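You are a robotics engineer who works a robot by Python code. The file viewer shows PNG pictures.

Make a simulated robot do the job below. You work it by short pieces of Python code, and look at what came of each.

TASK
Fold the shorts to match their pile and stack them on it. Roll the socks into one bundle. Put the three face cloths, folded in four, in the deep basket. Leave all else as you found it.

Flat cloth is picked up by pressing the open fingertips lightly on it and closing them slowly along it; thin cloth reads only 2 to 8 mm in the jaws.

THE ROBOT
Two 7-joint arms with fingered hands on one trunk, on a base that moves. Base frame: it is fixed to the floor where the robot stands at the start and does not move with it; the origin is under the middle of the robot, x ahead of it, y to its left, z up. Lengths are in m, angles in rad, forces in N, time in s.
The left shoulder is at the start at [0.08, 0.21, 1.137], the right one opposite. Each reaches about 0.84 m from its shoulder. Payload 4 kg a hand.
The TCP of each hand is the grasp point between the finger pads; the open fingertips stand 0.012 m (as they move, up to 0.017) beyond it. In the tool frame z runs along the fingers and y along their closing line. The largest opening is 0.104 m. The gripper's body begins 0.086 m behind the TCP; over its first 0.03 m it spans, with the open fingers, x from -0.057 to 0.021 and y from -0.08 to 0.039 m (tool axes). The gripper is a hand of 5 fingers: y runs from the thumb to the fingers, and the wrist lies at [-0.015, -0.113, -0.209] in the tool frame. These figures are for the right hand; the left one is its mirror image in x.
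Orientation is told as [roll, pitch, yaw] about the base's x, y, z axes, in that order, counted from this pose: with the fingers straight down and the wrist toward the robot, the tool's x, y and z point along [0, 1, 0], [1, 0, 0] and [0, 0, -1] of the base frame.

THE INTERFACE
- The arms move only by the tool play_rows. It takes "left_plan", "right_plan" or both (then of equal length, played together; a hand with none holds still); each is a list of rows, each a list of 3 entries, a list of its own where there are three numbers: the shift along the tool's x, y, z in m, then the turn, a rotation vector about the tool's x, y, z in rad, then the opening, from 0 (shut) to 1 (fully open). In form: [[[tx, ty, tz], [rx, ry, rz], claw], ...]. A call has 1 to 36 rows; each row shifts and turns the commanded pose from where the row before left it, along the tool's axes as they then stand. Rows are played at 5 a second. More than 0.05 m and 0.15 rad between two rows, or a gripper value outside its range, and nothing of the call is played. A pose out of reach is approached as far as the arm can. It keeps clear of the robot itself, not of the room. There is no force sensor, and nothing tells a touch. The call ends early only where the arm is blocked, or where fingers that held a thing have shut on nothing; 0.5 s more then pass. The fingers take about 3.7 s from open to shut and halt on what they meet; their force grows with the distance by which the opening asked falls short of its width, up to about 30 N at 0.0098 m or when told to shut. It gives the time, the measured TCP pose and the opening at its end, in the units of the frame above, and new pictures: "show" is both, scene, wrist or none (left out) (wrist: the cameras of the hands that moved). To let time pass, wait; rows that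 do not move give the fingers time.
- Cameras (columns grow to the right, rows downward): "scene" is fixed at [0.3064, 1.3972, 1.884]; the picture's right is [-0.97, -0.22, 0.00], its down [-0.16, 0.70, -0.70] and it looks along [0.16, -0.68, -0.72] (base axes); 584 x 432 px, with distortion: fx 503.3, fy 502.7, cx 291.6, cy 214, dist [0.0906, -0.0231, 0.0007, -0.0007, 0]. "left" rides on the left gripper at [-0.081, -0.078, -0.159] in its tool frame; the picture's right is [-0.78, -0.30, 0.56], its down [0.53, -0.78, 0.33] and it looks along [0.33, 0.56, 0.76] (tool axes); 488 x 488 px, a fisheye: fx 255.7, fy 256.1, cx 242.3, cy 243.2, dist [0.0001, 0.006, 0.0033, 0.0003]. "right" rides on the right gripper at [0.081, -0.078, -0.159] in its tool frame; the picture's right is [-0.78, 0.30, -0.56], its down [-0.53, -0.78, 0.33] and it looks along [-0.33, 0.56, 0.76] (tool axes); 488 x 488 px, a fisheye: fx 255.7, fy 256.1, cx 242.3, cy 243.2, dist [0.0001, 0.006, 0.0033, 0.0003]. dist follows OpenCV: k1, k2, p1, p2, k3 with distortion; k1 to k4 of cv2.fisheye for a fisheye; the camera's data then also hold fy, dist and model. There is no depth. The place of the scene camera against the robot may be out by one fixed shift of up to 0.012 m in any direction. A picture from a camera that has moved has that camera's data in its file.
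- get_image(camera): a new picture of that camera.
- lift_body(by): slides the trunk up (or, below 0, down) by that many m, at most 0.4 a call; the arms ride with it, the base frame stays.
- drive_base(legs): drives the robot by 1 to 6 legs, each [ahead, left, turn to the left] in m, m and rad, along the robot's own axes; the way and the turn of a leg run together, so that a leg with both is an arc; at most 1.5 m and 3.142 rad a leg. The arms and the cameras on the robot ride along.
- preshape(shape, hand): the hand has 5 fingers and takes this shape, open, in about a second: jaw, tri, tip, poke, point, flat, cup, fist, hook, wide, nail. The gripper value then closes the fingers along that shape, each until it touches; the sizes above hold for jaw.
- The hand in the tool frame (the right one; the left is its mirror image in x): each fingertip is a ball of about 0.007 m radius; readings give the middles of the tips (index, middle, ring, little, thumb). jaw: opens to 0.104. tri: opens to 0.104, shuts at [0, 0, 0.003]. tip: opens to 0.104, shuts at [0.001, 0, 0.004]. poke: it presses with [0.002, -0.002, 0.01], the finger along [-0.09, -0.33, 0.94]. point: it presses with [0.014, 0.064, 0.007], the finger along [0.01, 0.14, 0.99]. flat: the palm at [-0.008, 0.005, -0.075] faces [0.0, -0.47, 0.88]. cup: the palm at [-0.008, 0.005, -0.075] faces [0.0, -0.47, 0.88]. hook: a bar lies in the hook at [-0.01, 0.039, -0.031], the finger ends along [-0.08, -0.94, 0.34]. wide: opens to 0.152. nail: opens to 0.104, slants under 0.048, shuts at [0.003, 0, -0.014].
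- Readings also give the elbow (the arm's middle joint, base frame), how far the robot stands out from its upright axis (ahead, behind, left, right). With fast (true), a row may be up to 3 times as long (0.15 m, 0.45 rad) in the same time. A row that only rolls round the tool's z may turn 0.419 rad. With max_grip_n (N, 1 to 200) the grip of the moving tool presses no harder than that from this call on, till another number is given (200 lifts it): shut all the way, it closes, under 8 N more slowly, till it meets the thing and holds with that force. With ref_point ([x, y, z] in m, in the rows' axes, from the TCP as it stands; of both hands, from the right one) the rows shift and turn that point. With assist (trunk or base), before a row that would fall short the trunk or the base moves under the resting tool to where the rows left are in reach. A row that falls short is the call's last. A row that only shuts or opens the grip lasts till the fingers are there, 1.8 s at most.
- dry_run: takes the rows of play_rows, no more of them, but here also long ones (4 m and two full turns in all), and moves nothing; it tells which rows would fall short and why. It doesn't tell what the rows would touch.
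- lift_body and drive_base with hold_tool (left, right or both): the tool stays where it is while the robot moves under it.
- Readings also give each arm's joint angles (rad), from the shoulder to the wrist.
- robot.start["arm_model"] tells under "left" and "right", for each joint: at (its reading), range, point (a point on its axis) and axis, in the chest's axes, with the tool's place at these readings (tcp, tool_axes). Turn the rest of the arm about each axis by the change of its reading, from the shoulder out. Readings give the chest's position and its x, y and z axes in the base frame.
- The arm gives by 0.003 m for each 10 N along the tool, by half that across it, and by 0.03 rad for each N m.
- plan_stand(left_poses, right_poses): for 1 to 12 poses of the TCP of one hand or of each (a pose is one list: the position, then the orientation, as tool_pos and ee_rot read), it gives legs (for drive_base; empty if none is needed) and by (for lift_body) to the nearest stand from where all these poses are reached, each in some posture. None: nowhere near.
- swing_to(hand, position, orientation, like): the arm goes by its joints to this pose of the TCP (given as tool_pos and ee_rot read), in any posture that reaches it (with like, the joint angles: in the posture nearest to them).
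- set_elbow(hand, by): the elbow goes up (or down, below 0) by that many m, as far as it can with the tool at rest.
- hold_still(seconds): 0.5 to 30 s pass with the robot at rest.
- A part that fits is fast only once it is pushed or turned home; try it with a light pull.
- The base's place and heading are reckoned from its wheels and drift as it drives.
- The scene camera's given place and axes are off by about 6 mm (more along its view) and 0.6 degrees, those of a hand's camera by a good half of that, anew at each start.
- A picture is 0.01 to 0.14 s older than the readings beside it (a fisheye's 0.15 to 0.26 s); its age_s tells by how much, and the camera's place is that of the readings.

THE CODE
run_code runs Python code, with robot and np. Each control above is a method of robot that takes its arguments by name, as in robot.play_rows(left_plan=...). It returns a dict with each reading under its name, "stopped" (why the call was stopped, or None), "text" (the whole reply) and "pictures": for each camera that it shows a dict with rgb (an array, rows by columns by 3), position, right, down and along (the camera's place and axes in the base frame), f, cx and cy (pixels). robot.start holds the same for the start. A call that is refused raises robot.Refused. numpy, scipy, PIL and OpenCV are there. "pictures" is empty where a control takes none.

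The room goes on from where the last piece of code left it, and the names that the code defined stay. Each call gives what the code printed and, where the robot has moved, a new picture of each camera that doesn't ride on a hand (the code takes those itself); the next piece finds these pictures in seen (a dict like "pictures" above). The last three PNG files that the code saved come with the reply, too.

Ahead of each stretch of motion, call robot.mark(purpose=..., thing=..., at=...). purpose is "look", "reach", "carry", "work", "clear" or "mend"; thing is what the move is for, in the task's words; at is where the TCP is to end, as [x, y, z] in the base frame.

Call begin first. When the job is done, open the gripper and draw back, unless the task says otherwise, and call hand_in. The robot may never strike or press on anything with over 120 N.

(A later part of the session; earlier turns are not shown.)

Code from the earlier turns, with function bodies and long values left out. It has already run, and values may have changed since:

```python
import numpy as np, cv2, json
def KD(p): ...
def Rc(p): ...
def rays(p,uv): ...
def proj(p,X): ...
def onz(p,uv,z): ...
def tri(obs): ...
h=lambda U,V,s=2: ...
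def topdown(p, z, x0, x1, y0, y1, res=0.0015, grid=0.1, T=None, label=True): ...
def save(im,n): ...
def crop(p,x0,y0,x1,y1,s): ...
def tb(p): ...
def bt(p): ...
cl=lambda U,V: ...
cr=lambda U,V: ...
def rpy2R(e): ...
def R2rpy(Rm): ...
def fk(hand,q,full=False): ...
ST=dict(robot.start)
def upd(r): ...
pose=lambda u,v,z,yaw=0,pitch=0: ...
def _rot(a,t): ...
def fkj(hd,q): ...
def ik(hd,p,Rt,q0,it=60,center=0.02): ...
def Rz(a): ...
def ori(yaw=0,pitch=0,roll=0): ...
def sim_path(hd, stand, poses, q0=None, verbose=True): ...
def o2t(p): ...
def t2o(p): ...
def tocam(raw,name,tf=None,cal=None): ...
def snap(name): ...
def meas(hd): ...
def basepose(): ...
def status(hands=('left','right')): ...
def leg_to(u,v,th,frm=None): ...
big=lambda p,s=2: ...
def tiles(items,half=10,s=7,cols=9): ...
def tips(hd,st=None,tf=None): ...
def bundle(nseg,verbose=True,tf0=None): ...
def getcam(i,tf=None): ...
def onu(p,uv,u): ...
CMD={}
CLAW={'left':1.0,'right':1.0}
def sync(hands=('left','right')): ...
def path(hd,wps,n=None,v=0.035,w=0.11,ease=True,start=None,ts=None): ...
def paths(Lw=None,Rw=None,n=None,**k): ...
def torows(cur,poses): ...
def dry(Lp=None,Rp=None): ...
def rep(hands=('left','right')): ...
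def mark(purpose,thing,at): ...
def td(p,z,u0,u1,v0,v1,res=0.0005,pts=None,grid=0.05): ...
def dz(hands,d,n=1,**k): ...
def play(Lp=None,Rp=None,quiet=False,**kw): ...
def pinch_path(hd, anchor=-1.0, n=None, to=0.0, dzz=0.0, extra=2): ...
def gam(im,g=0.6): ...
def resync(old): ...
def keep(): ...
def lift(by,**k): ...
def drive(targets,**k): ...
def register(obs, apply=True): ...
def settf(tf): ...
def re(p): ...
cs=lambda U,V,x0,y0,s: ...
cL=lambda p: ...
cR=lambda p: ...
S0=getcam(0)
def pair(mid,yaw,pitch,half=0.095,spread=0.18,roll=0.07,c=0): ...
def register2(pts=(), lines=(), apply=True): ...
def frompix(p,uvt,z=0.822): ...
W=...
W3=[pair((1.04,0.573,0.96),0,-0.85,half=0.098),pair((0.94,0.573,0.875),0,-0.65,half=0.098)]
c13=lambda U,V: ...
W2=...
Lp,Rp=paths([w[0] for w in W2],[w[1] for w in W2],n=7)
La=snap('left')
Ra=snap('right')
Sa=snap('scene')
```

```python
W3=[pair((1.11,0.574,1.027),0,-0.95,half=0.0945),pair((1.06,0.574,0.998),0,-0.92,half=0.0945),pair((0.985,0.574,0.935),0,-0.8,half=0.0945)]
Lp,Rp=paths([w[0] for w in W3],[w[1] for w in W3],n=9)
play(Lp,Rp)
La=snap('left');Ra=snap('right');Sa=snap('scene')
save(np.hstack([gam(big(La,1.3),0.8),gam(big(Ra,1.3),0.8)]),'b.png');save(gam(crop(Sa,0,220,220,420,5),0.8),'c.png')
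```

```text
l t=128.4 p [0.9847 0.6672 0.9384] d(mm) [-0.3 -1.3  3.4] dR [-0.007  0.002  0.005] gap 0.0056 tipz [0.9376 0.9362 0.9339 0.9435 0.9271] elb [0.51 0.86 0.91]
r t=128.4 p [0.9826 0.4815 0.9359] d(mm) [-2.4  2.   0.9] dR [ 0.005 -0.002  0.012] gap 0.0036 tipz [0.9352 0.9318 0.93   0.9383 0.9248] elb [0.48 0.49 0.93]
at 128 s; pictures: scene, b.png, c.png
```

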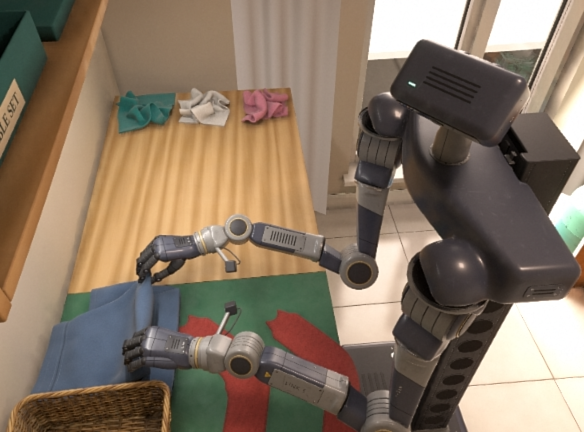

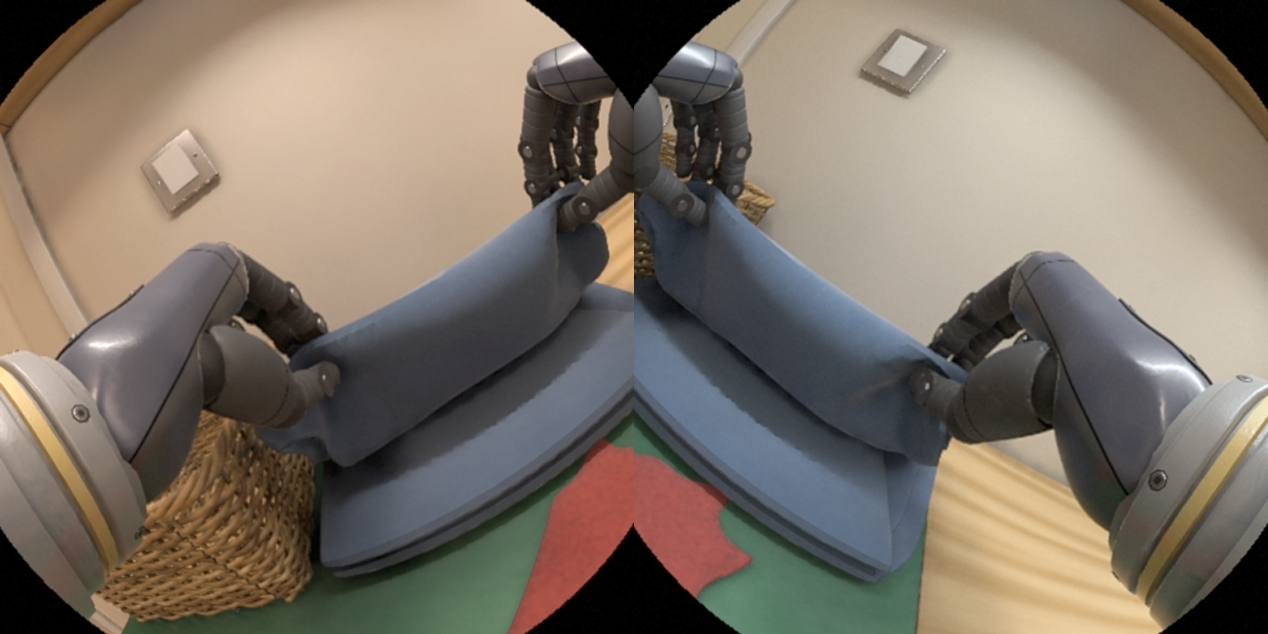

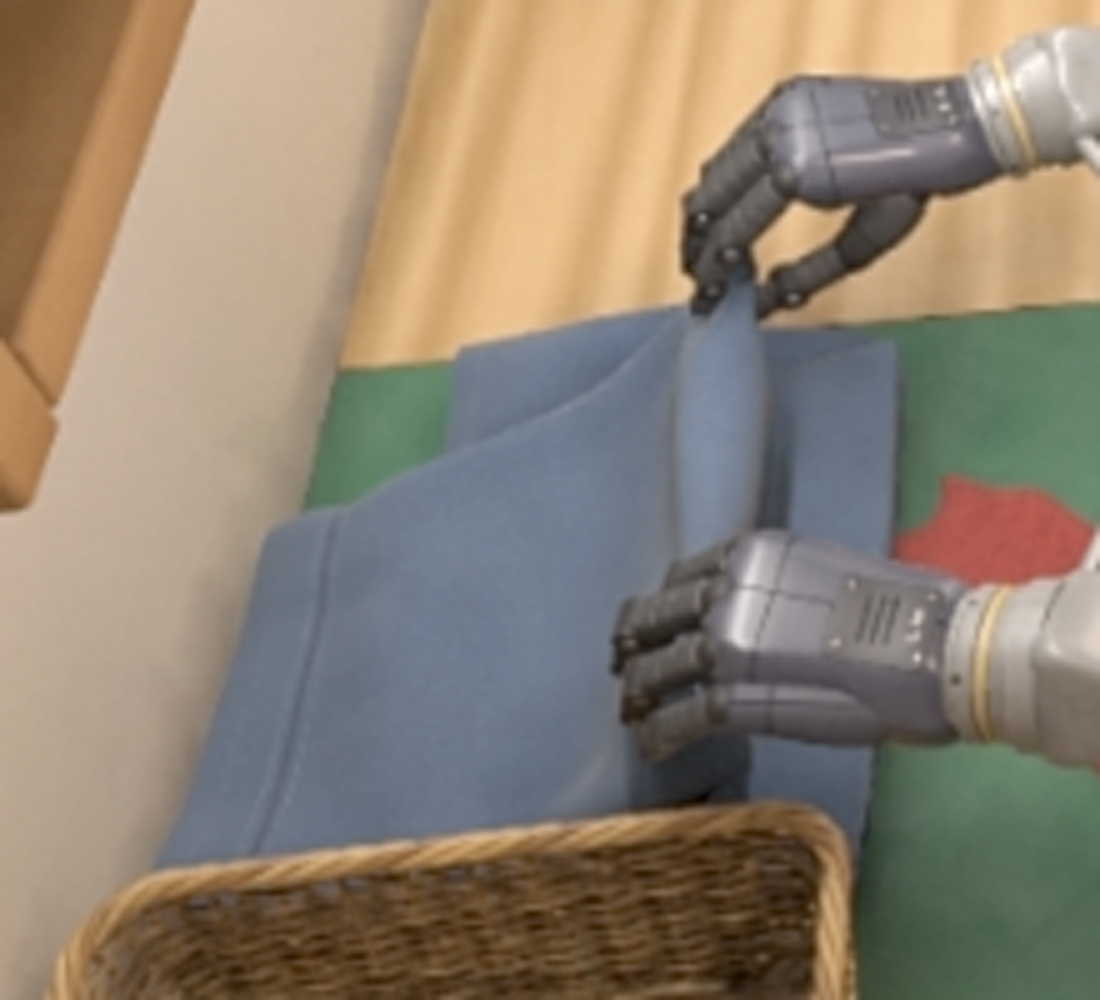

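```python
W3=[pair((0.955,0.574,0.90),0,-0.72,half=0.0945),pair((0.933,0.574,0.872),0,-0.65,half=0.0945)]
Lp,Rp=paths([w[0] for w in W3],[w[1] for w in W3],n=6)
play(Lp,Rp)
Sb=snap('scene');Lb=snap('left');Rb=snap('right')
save(np.hstack([gam(big(Lb,1.3),0.8),gam(big(Rb,1.3),0.8)]),'b.png');save(gam(crop(Sb,0,220,220,420,5),0.8),'c.png')
```

```text
l t=130.1 p [0.933  0.666  0.8758] d(mm) [-0.  -2.5  3.8] dR [-0.006 -0.002  0.009] gap 0.0056 tipz [0.8734 0.8717 0.8703 0.8811 0.8652] elb [0.45 0.83 0.89]
r t=130.1 p [0.931  0.4812 0.8737] d(mm) [-2.   1.7  1.7] dR [ 0.008 -0.007  0.01 ] gap 0.004 tipz [0.8712 0.868  0.8673 0.8764 0.863 ] elb [0.43 0.47 0.91]
at 130 s; pictures: scene, b.png, c.png
```

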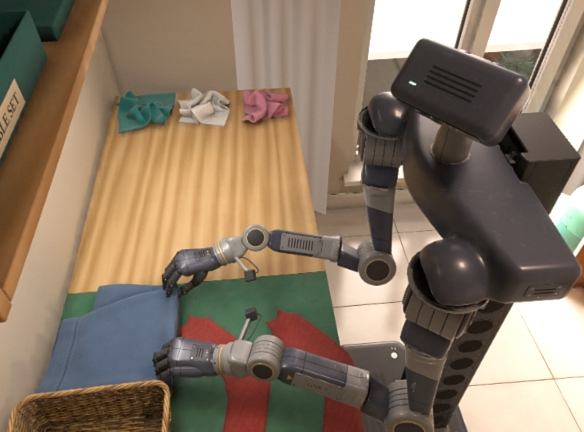

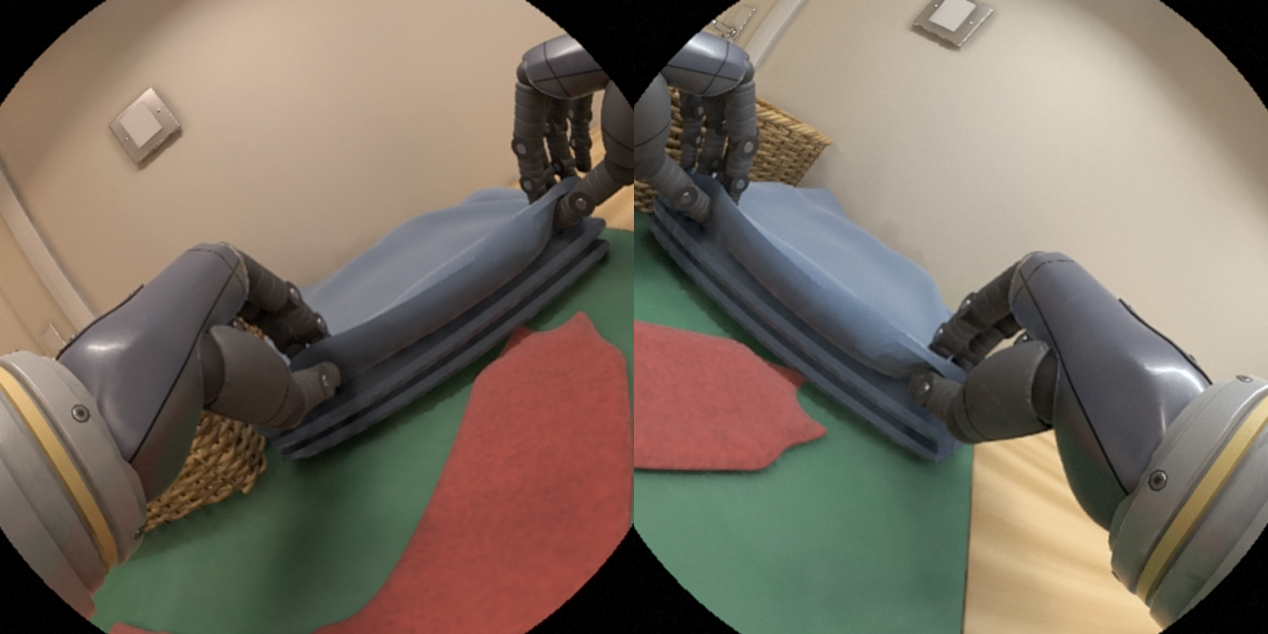

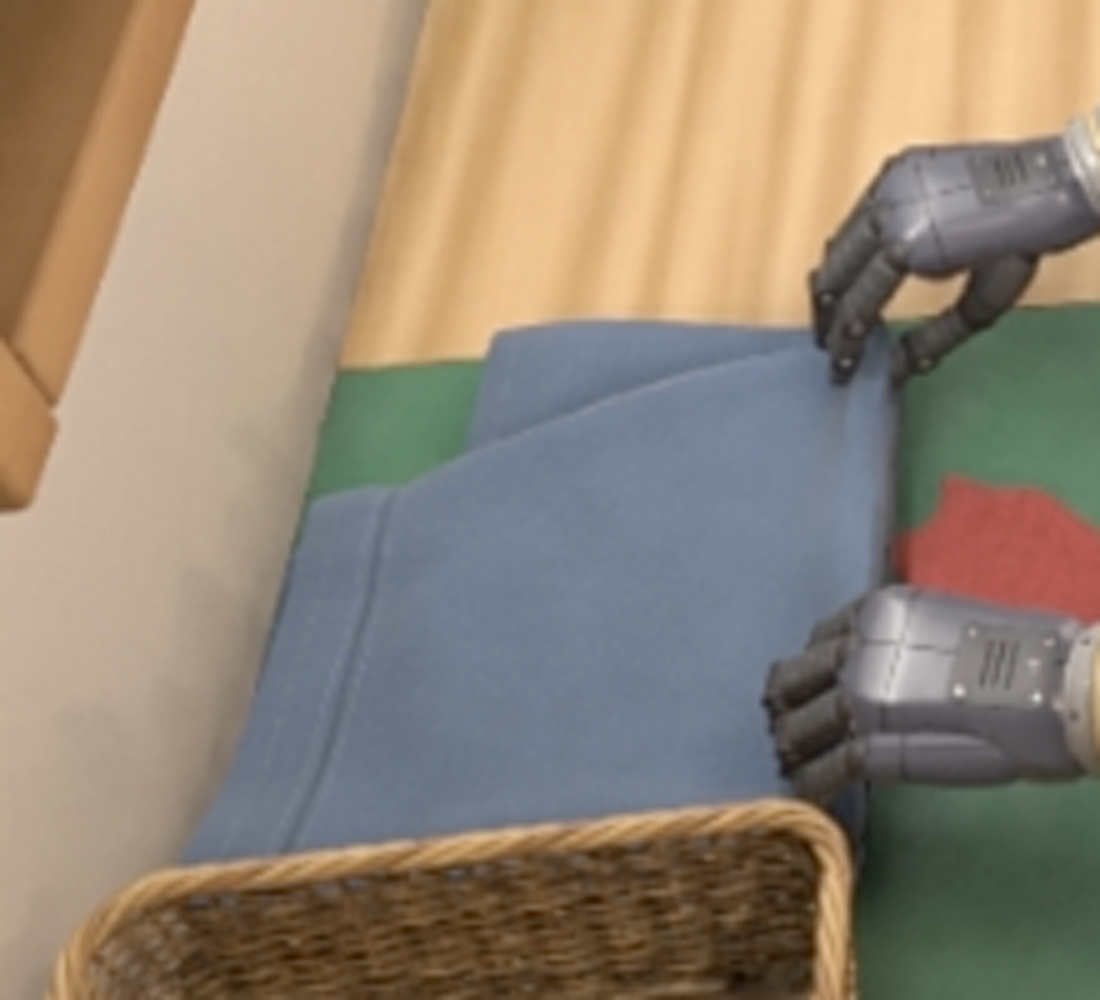

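```python
mark('clear','shorts',[0.78,0.68,0.95])
pL,RL=CMD['left']; pR,RR=CMD['right']
Lp,Rp=paths([(pL+[0,-0.005,-0.004],None,0.12),(pL+[-0.008,-0.008,-0.002],None,0.33),(pL+[-0.05,-0.008,0.015],None,0.45),((0.79,0.69,0.95),ori(-0.5,-0.25),0.45)],
            [(pR+[0,0,-0.004],None,0.12),(pR+[-0.008,0,-0.002],None,0.33),(pR+[-0.05,0,0.015],None,0.45),((0.80,0.44,0.95),ori(-0.1,-0.25),0.45)],n=16,ts=[0.17,0.38,0.58,1],ease=False)
if dry(Lp,Rp):
    play(Lp,Rp); status()
    La=snap('left');Ra=snap('right');Sa=snap('scene')
    save(gam(big(La),0.8),'a.png');save(gam(big(Ra),0.8),'b.png')
    save(np.hstack([gam(crop(S0,0,260,200,432,3.2),0.8),gam(crop(Sa,0,260,200,432,3.2),0.8)]),'c.png')
```

```text
DRY: every row is in reach
l t=134.3 p [0.7891 0.688  0.9535] d(mm) [-0.9 -2.   3.5] dR [-0.006  0.003  0.006] gap 0.0455 tipz [0.9498 0.9506 0.954  0.9663 0.9357] elb [0.47 0.88 0.91]
r t=134.3 p [0.7977 0.4408 0.9503] d(mm) [-2.3  0.8  0.3] dR [ 0.01  -0.006  0.008] gap 0.0455 tipz [0.9474 0.9471 0.9503 0.9635 0.9322] elb [0.41 0.61 1.02]
t 134.3 stopped None base [ 0.3453  0.5663 -0.0223  1.187 ]
  left [0.7891 0.688  0.9535] rpy [-0.007 -0.25  -0.492] gap 0.0455 elbow [0.47 0.88 0.91] q [ 1.03  0.42 -1.14  2.22  0.55 -1.44 -0.  ]
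  right [0.7977 0.4408 0.9503] rpy [ 0.011 -0.255 -0.094] gap 0.0455 elbow [0.41 0.61 1.02] q [-1.57  0.98  1.59  2.2  -0.64 -1.1  -0.51]
at 134 s; pictures: scene, a.png, b.png, c.png
```

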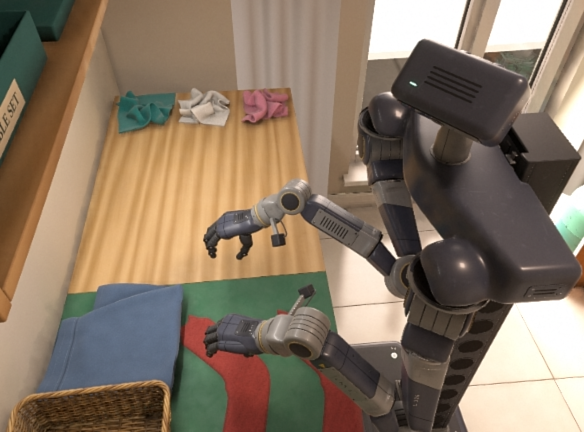

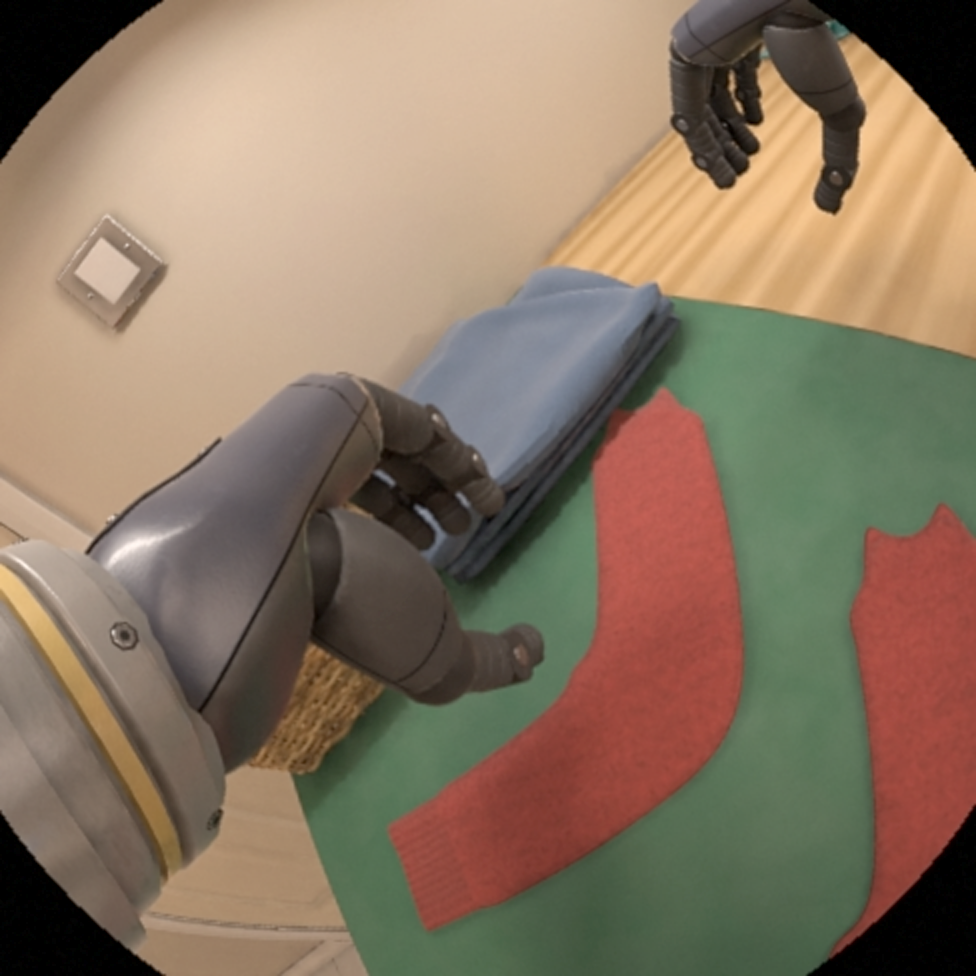

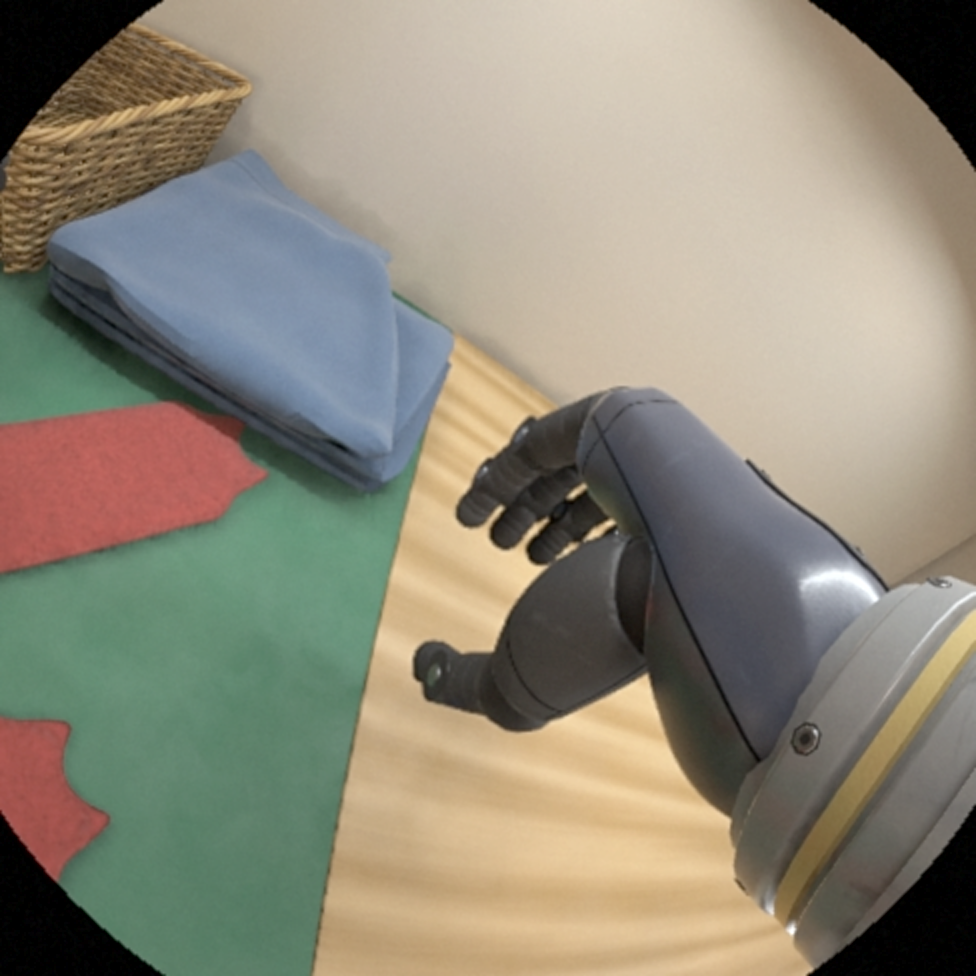

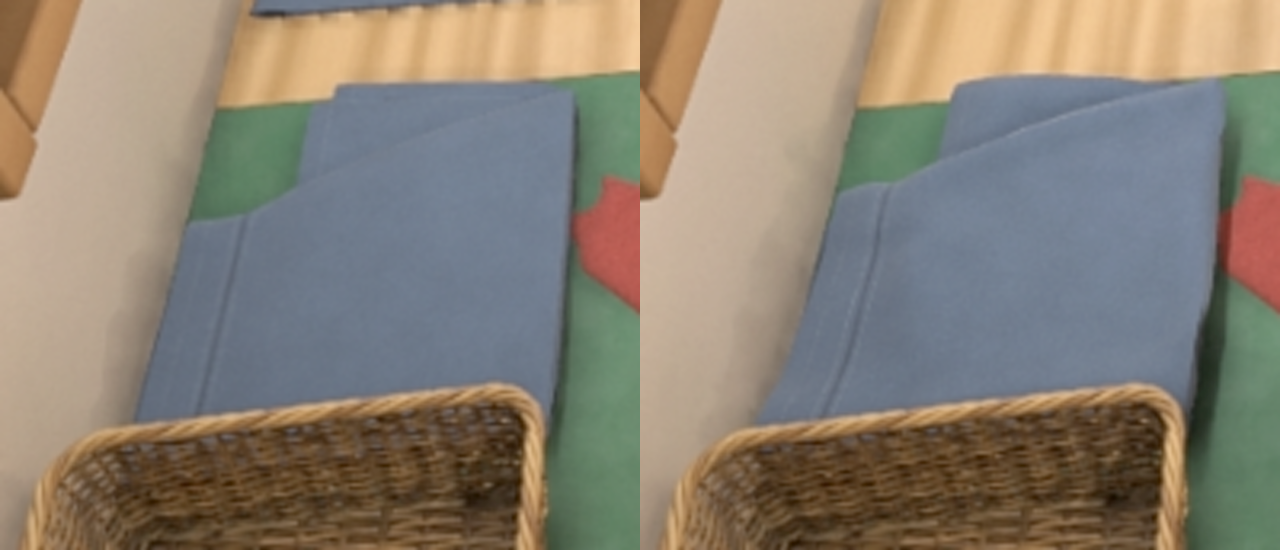

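```python
sync()
stand=(0.24,0.80,-0.35,1.187)
sim_path('left',stand,[((0.70,0.773,0.95),ori(-0.83,-0.25)),((0.60,0.865,0.9),ori(-1.5)),((0.60,0.865,0.835),ori(-1.5)),((0.79,0.865,0.835),ori(-1.5))])
sim_path('right',stand,[((0.63,0.536,0.95),ori(-0.43,-0.25)),((0.67,0.575,0.835),ori(-0.95)),((0.872,0.575,0.835),ori(-0.95))])
mark('reach','socks',[0.60,0.865,0.835])
drive([(0.24,0.80,-0.35)]); status(); sync()
La=snap('left');Ra=snap('right');Sa=snap('scene')
save(gam(big(La),0.8),'a.png');save(gam(big(Ra),0.8),'b.png')
save(np.hstack([td(La,0.823,0.48,1.0,0.38,1.0,res=0.001),td(Ra,0.823,0.48,1.0,0.38,1.0,res=0.001)]),'c.png')
```

```text
left [0.7   0.773 0.95 ] err 0.000 0.00 q [ 1.06  0.41 -1.14  2.2   0.56 -1.42 -0.05] elbow [0.46 1.05 0.91]
left [0.6   0.865 0.9  ] err 0.000 0.00 q [ 1.56  0.39 -1.32  2.2   1.08 -1.85 -0.8 ] elbow [0.41 1.08 0.91]
left [0.6   0.865 0.835] err 0.000 0.00 q [ 1.82  0.69 -1.86  2.1   1.15 -1.37 -0.84] elbow [0.39 1.16 0.96]
left [0.79  0.865 0.835] err 0.000 0.00 q [ 1.07  0.88 -1.24  1.38  1.38 -1.35 -1.03] elbow [0.54 1.13 0.99]
right [0.63  0.536 0.95 ] err 0.000 0.00 q [-1.57  0.99  1.57  2.17 -0.69 -1.07 -0.48] elbow [0.31 0.82 1.02]
right [0.67  0.575 0.835] err 0.000 0.00 q [-1.46  1.18  1.73  1.6  -1.48 -0.86  0.53] elbow [0.35 0.83 1.08]
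right [0.872 0.575 0.835] err 0.000 0.00 q [-0.72  1.26  1.34  0.43 -1.81 -1.03  1.11] elbow [0.5  0.69 1.09]
t 136.8 stopped None base [ 0.2432  0.8001 -0.3483  1.187 ]
  left [0.7007 0.7702 0.9533] rpy [-0.007 -0.251 -0.815] gap 0.0455 elbow [0.46 1.05 0.91] q [ 1.03  0.42 -1.14  2.22  0.54 -1.44 -0.  ]
  right [0.6308 0.5335 0.9503] rpy [ 0.011 -0.255 -0.417] gap 0.0455 elbow [0.31 0.81 1.02] q [-1.57  0.98  1.59  2.2  -0.64 -1.09 -0.51]
at 137 s; pictures: scene, a.png, b.png, c.png
```

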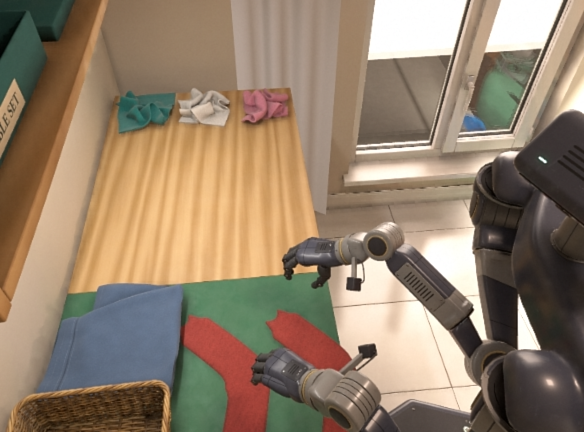

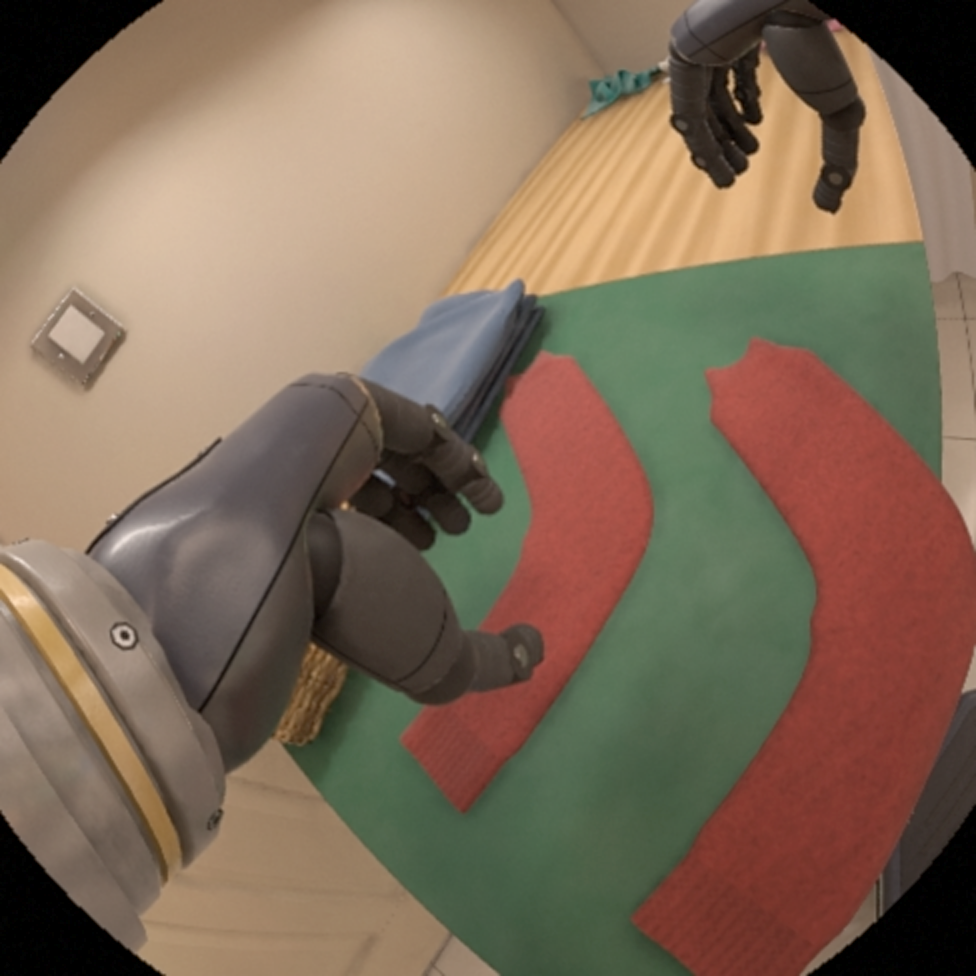

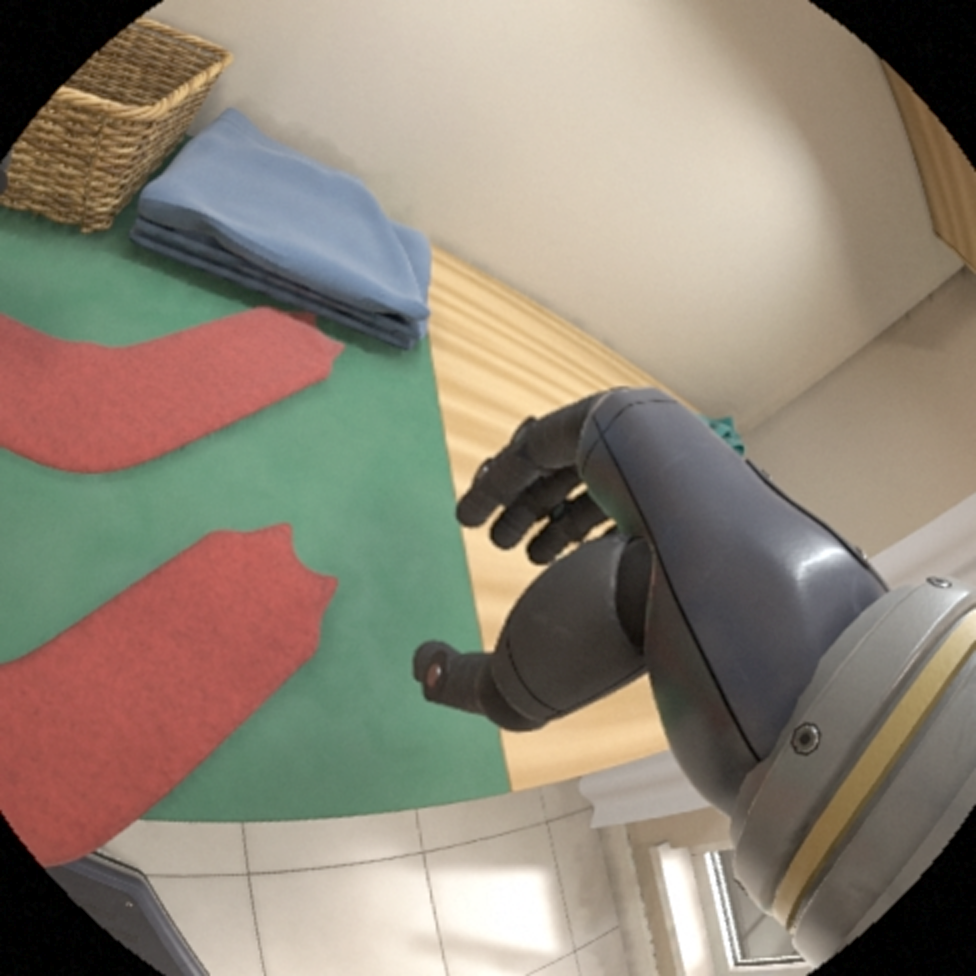

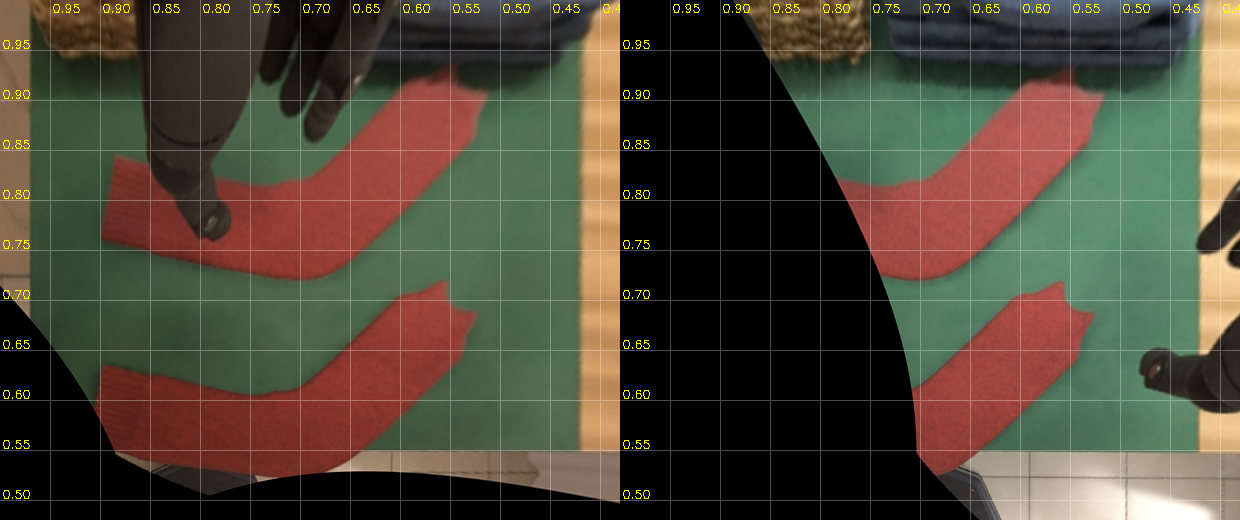

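```python
OL=ori(-1.45,-0.025); OR=ori(-0.95,-0.02)
Lp,Rp=paths([((0.60,0.855,0.885),ori(-1.38,-0.05),0.42),((0.590,0.864,0.855),OL,0.42),((0.590,0.864,0.830),OL,0.42)],[((0.655,0.58,0.885),ori(-0.9,-0.05),0.42),((0.659,0.587,0.855),OR,0.42),((0.659,0.587,0.830),OR,0.42)],n=12,ts=[0.62,0.82,1])
if dry(Lp,Rp):
    play(Lp,Rp)
    mark('carry','socks',[0.80,0.852,0.84])
    play(pinch_path('left',anchor=0),pinch_path('right',anchor=0),max_grip_n=12); status()
    La=snap('left');Ra=snap('right')
    save(np.hstack([gam(big(La,1.3),0.8),gam(big(Ra,1.3),0.8)]),'b.png')
```

```text
DRY: every row is in reach
l t=139.8 p [0.5891 0.864  0.8332] d(mm) [-0.9 -0.   3.2] dR [ 0.006 -0.003 -0.002] gap 0.0446 tipz [0.8231 0.823  0.8273 0.8398 0.8229] elb [0.33 0.93 0.9 ]
r t=139.8 p [0.6586 0.587  0.8337] d(mm) [-0.4 -0.   3.7] dR [-0.001 -0.003  0.004] gap 0.0442 tipz [0.8228 0.8239 0.8274 0.8394 0.8234] elb [0.32 0.83 1.05]
l t=143.9 p [0.5897 0.8624 0.8319] d(mm) [-0.3 -1.6  1.9] dR [-0.005 -0.003 -0.006] gap 0.0122 tipz [0.822  0.8216 0.825  0.837  0.8261] elb [0.33 0.93 0.9 ]
r t=143.9 p [0.6594 0.5855 0.8322] d(mm) [ 0.4 -1.5  2.2] dR [-0.007 -0.007  0.004] gap 0.0106 tipz [0.8223 0.8226 0.8254 0.8378 0.8245] elb [0.32 0.83 1.05]
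t 143.9 stopped None base [ 0.2432  0.8001 -0.3483  1.1869]
  left [0.5897 0.8624 0.8319] rpy [ 0.002 -0.03  -1.456] gap 0.0122 elbow [0.33 0.93 0.9 ] q [ 1.14 -0.18 -0.64  2.15  0.62 -1.95 -1.36]
  right [0.6594 0.5855 0.8322] rpy [ 0.002 -0.03  -0.946] gap 0.0106 elbow [0.32 0.83 1.05] q [-1.56  1.09  1.7   1.66 -1.43 -0.91  0.59]
at 144 s; pictures: scene, b.png
```

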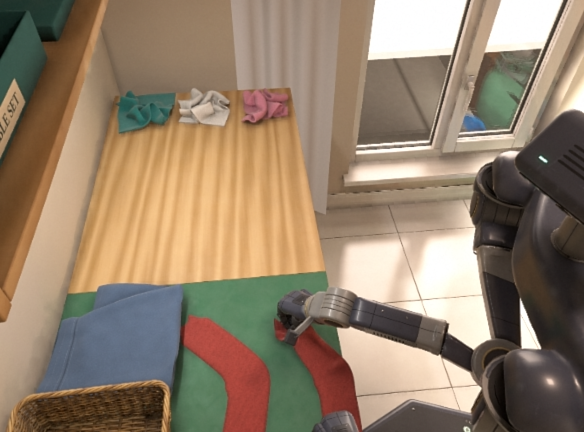

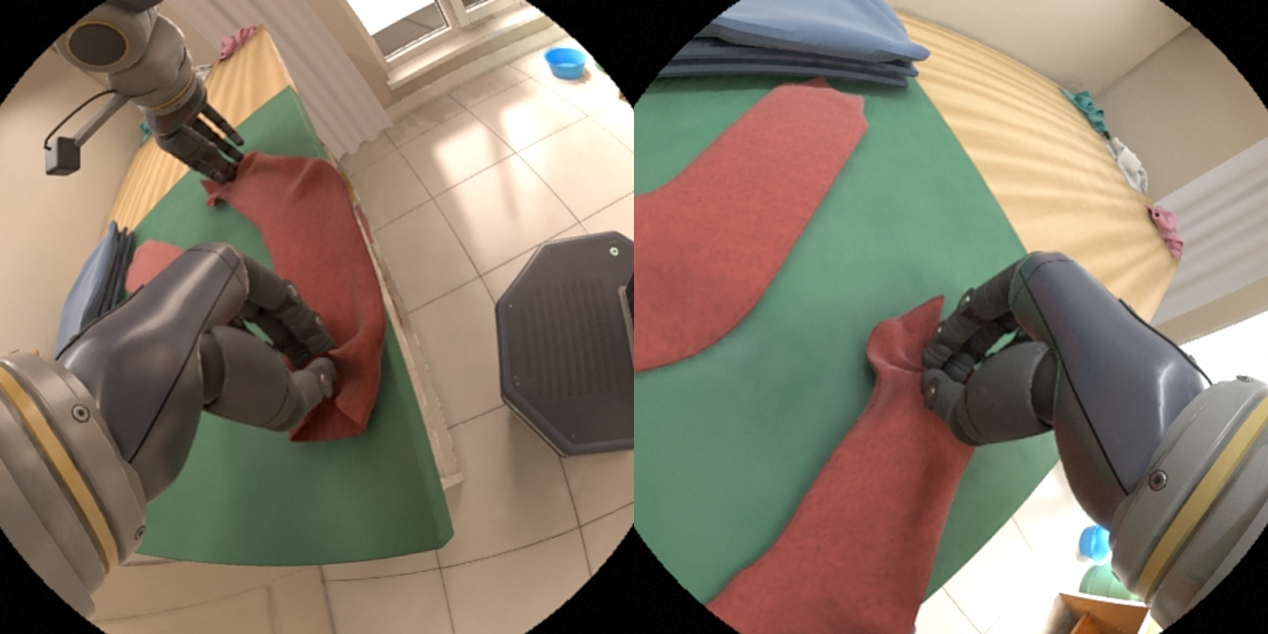

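```python
TL=np.array([0.802,0.831,0.84]); TR=np.array([0.863,0.592,0.84])
Lp,Rp=paths([((0.605,0.848,0.88),None,0),(TL+[-0.15,0.005,0.11],None,0),(TL+[-0.08,0,0.105],None,0)],[((0.662,0.60,0.88),None,0),(TR+[-0.15,0.005,0.11],None,0),(TR+[-0.08,0,0.105],None,0)],n=9)
if dry(Lp+[(TL,OL,0)],Rp+[(TR,OR,0)]):
    play(Lp,Rp)
    La=snap('left');Ra=snap('right');Sa=snap('scene')
    save(np.hstack([gam(big(La,1.3),0.8),gam(big(Ra,1.3),0.8)]),'b.png'); save(crop(Sa,150,240,390,432,4),'c.png')
```

```text
DRY: every row is in reach
l t=146.4 p [0.7219 0.8308 0.9456] d(mm) [-0.1 -0.2  0.6] dR [-0.001 -0.    -0.002] gap 0.0059 tipz [0.9346 0.9363 0.9387 0.9511 0.9391] elb [0.54 1.08 0.95]
r t=146.4 p [0.7824 0.5917 0.9455] d(mm) [-0.6 -0.3  0.5] dR [-0.006  0.001  0.004] gap 0.0073 tipz [0.9352 0.9358 0.9384 0.9518 0.9378] elb [0.43 0.8  1.12]
at 147 s; pictures: scene, b.png, c.png
```

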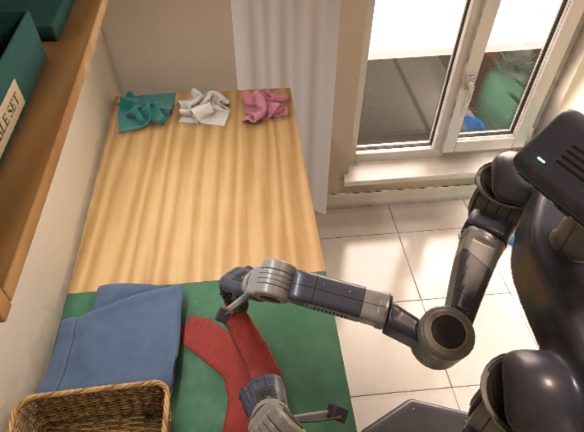

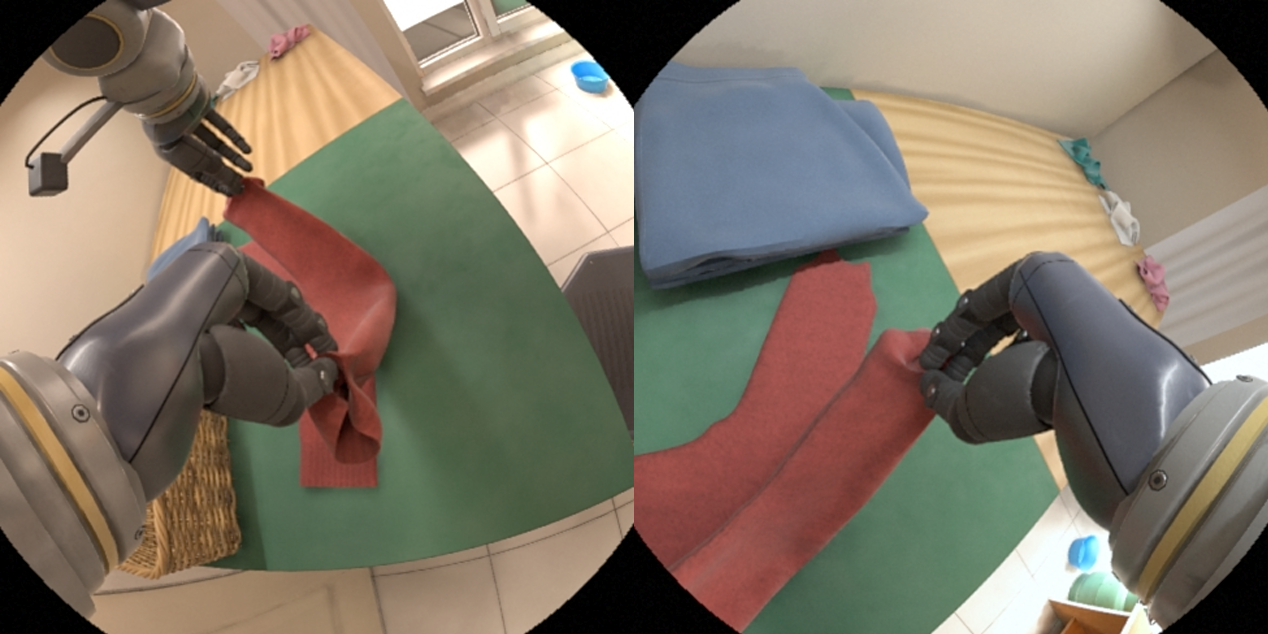

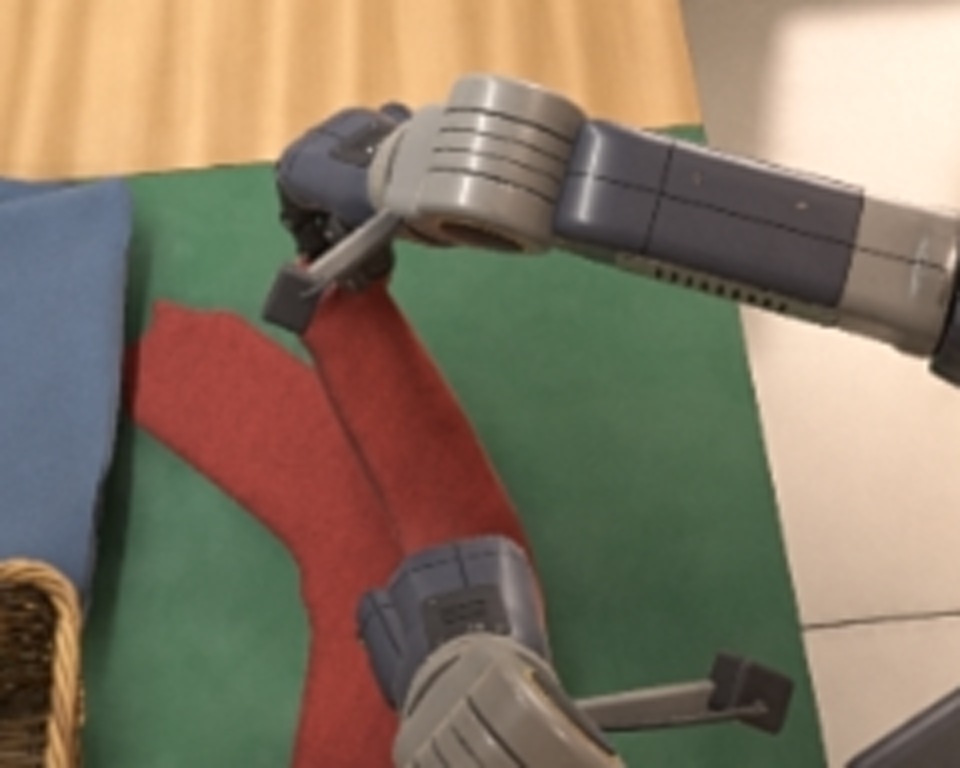

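```python
Lp,Rp=paths([(TL+[-0.045,0,0.055],None,0),(TL+[0,0,0.003],None,0)],[(TR+[-0.045,0,0.055],None,0),(TR+[0,0,0.003],None,0)],n=8)
play(Lp,Rp)
La=snap('left');Ra=snap('right');Sa=snap('scene')
save(np.hstack([gam(big(La,1.3),0.8),gam(big(Ra,1.3),0.8)]),'b.png'); save(crop(Sa,150,240,390,432,4),'c.png')
```

```text
l t=149.3 p [0.8015 0.8312 0.8433] d(mm) [-0.5  0.2  0.3] dR [-0.001 -0.002 -0.002] gap 0.0059 tipz [0.8323 0.834  0.8365 0.8489 0.8368] elb [0.54 1.07 0.95]
r t=149.3 p [0.8628 0.592  0.8428] d(mm) [-0.2 -0.  -0.2] dR [-0.006 -0.002  0.004] gap 0.0073 tipz [0.8325 0.8331 0.8357 0.849  0.8354] elb [0.48 0.73 1.08]
at 149 s; pictures: scene, b.png, c.png
```

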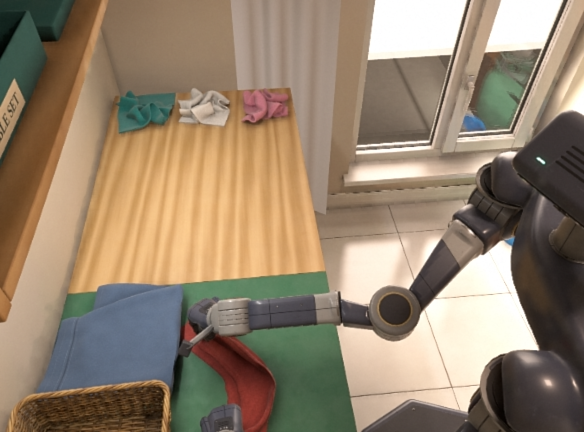

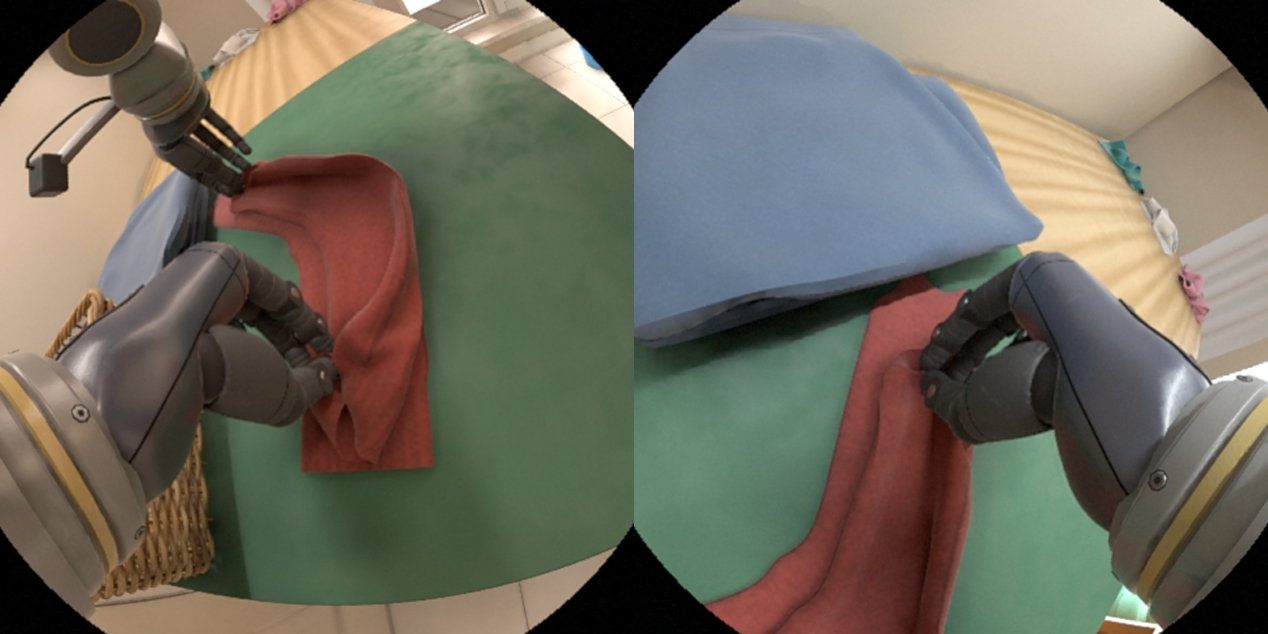

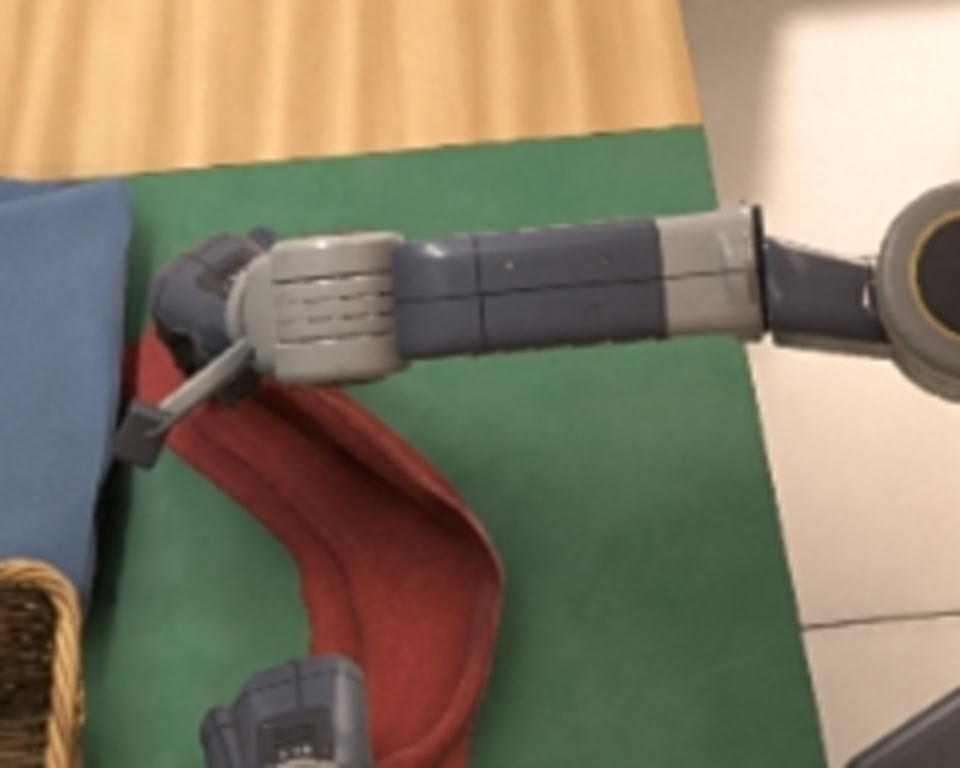

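```python
def open_path(hd,to,anchor=0.0,n=None,dzz=0.0):
    p,Rm=CMD[hd]; c0=max(CLAW[hd],0.05); n=n or int(np.ceil((to-c0)*20)); y=Rm[:,1].copy(); y[2]=0; out=[]
    for i in range(1,n+1):
        c=c0+(to-c0)*i/n; out.append((p-anchor*y*(c-c0)*0.052+[0,0,dzz*i/n],Rm,c))
    return out
Lp=open_path('left',0.45,anchor=+1,dzz=-0.003); Rp=open_path('right',0.45,anchor=-0.6,dzz=-0.003)
up=lambda ps,d,n:[(ps[-1][0]+np.array(d)*i/n,ps[-1][1],ps[-1][2]) for i in range(1,n+1)]
play(Lp+up(Lp,[0,0,0.035],3),Rp+up(Rp,[-0.004,0,0.035],3))
La=snap('left');Ra=snap('right');Sa=snap('scene')
save(gam(big(La),0.8),'a.png');save(gam(big(Ra),0.8),'b.png'); save(crop(Sa,150,240,390,432,4),'c.png')
```

```text
l t=152.0 p [0.7995 0.8521 0.8752] d(mm) [0.  0.5 0.2] dR [-0.001 -0.002 -0.002] gap 0.0465 tipz [0.8647 0.8647 0.869  0.8814 0.8644] elb [0.55 1.08 0.96]
r t=152.0 p [0.8668 0.5817 0.8755] d(mm) [ 0.6 -0.2  0.5] dR [-0.004 -0.001  0.004] gap 0.0452 tipz [0.8652 0.8658 0.87   0.8813 0.8651] elb [0.49 0.73 1.1 ]
at 152 s; pictures: scene, a.png, b.png, c.png
```

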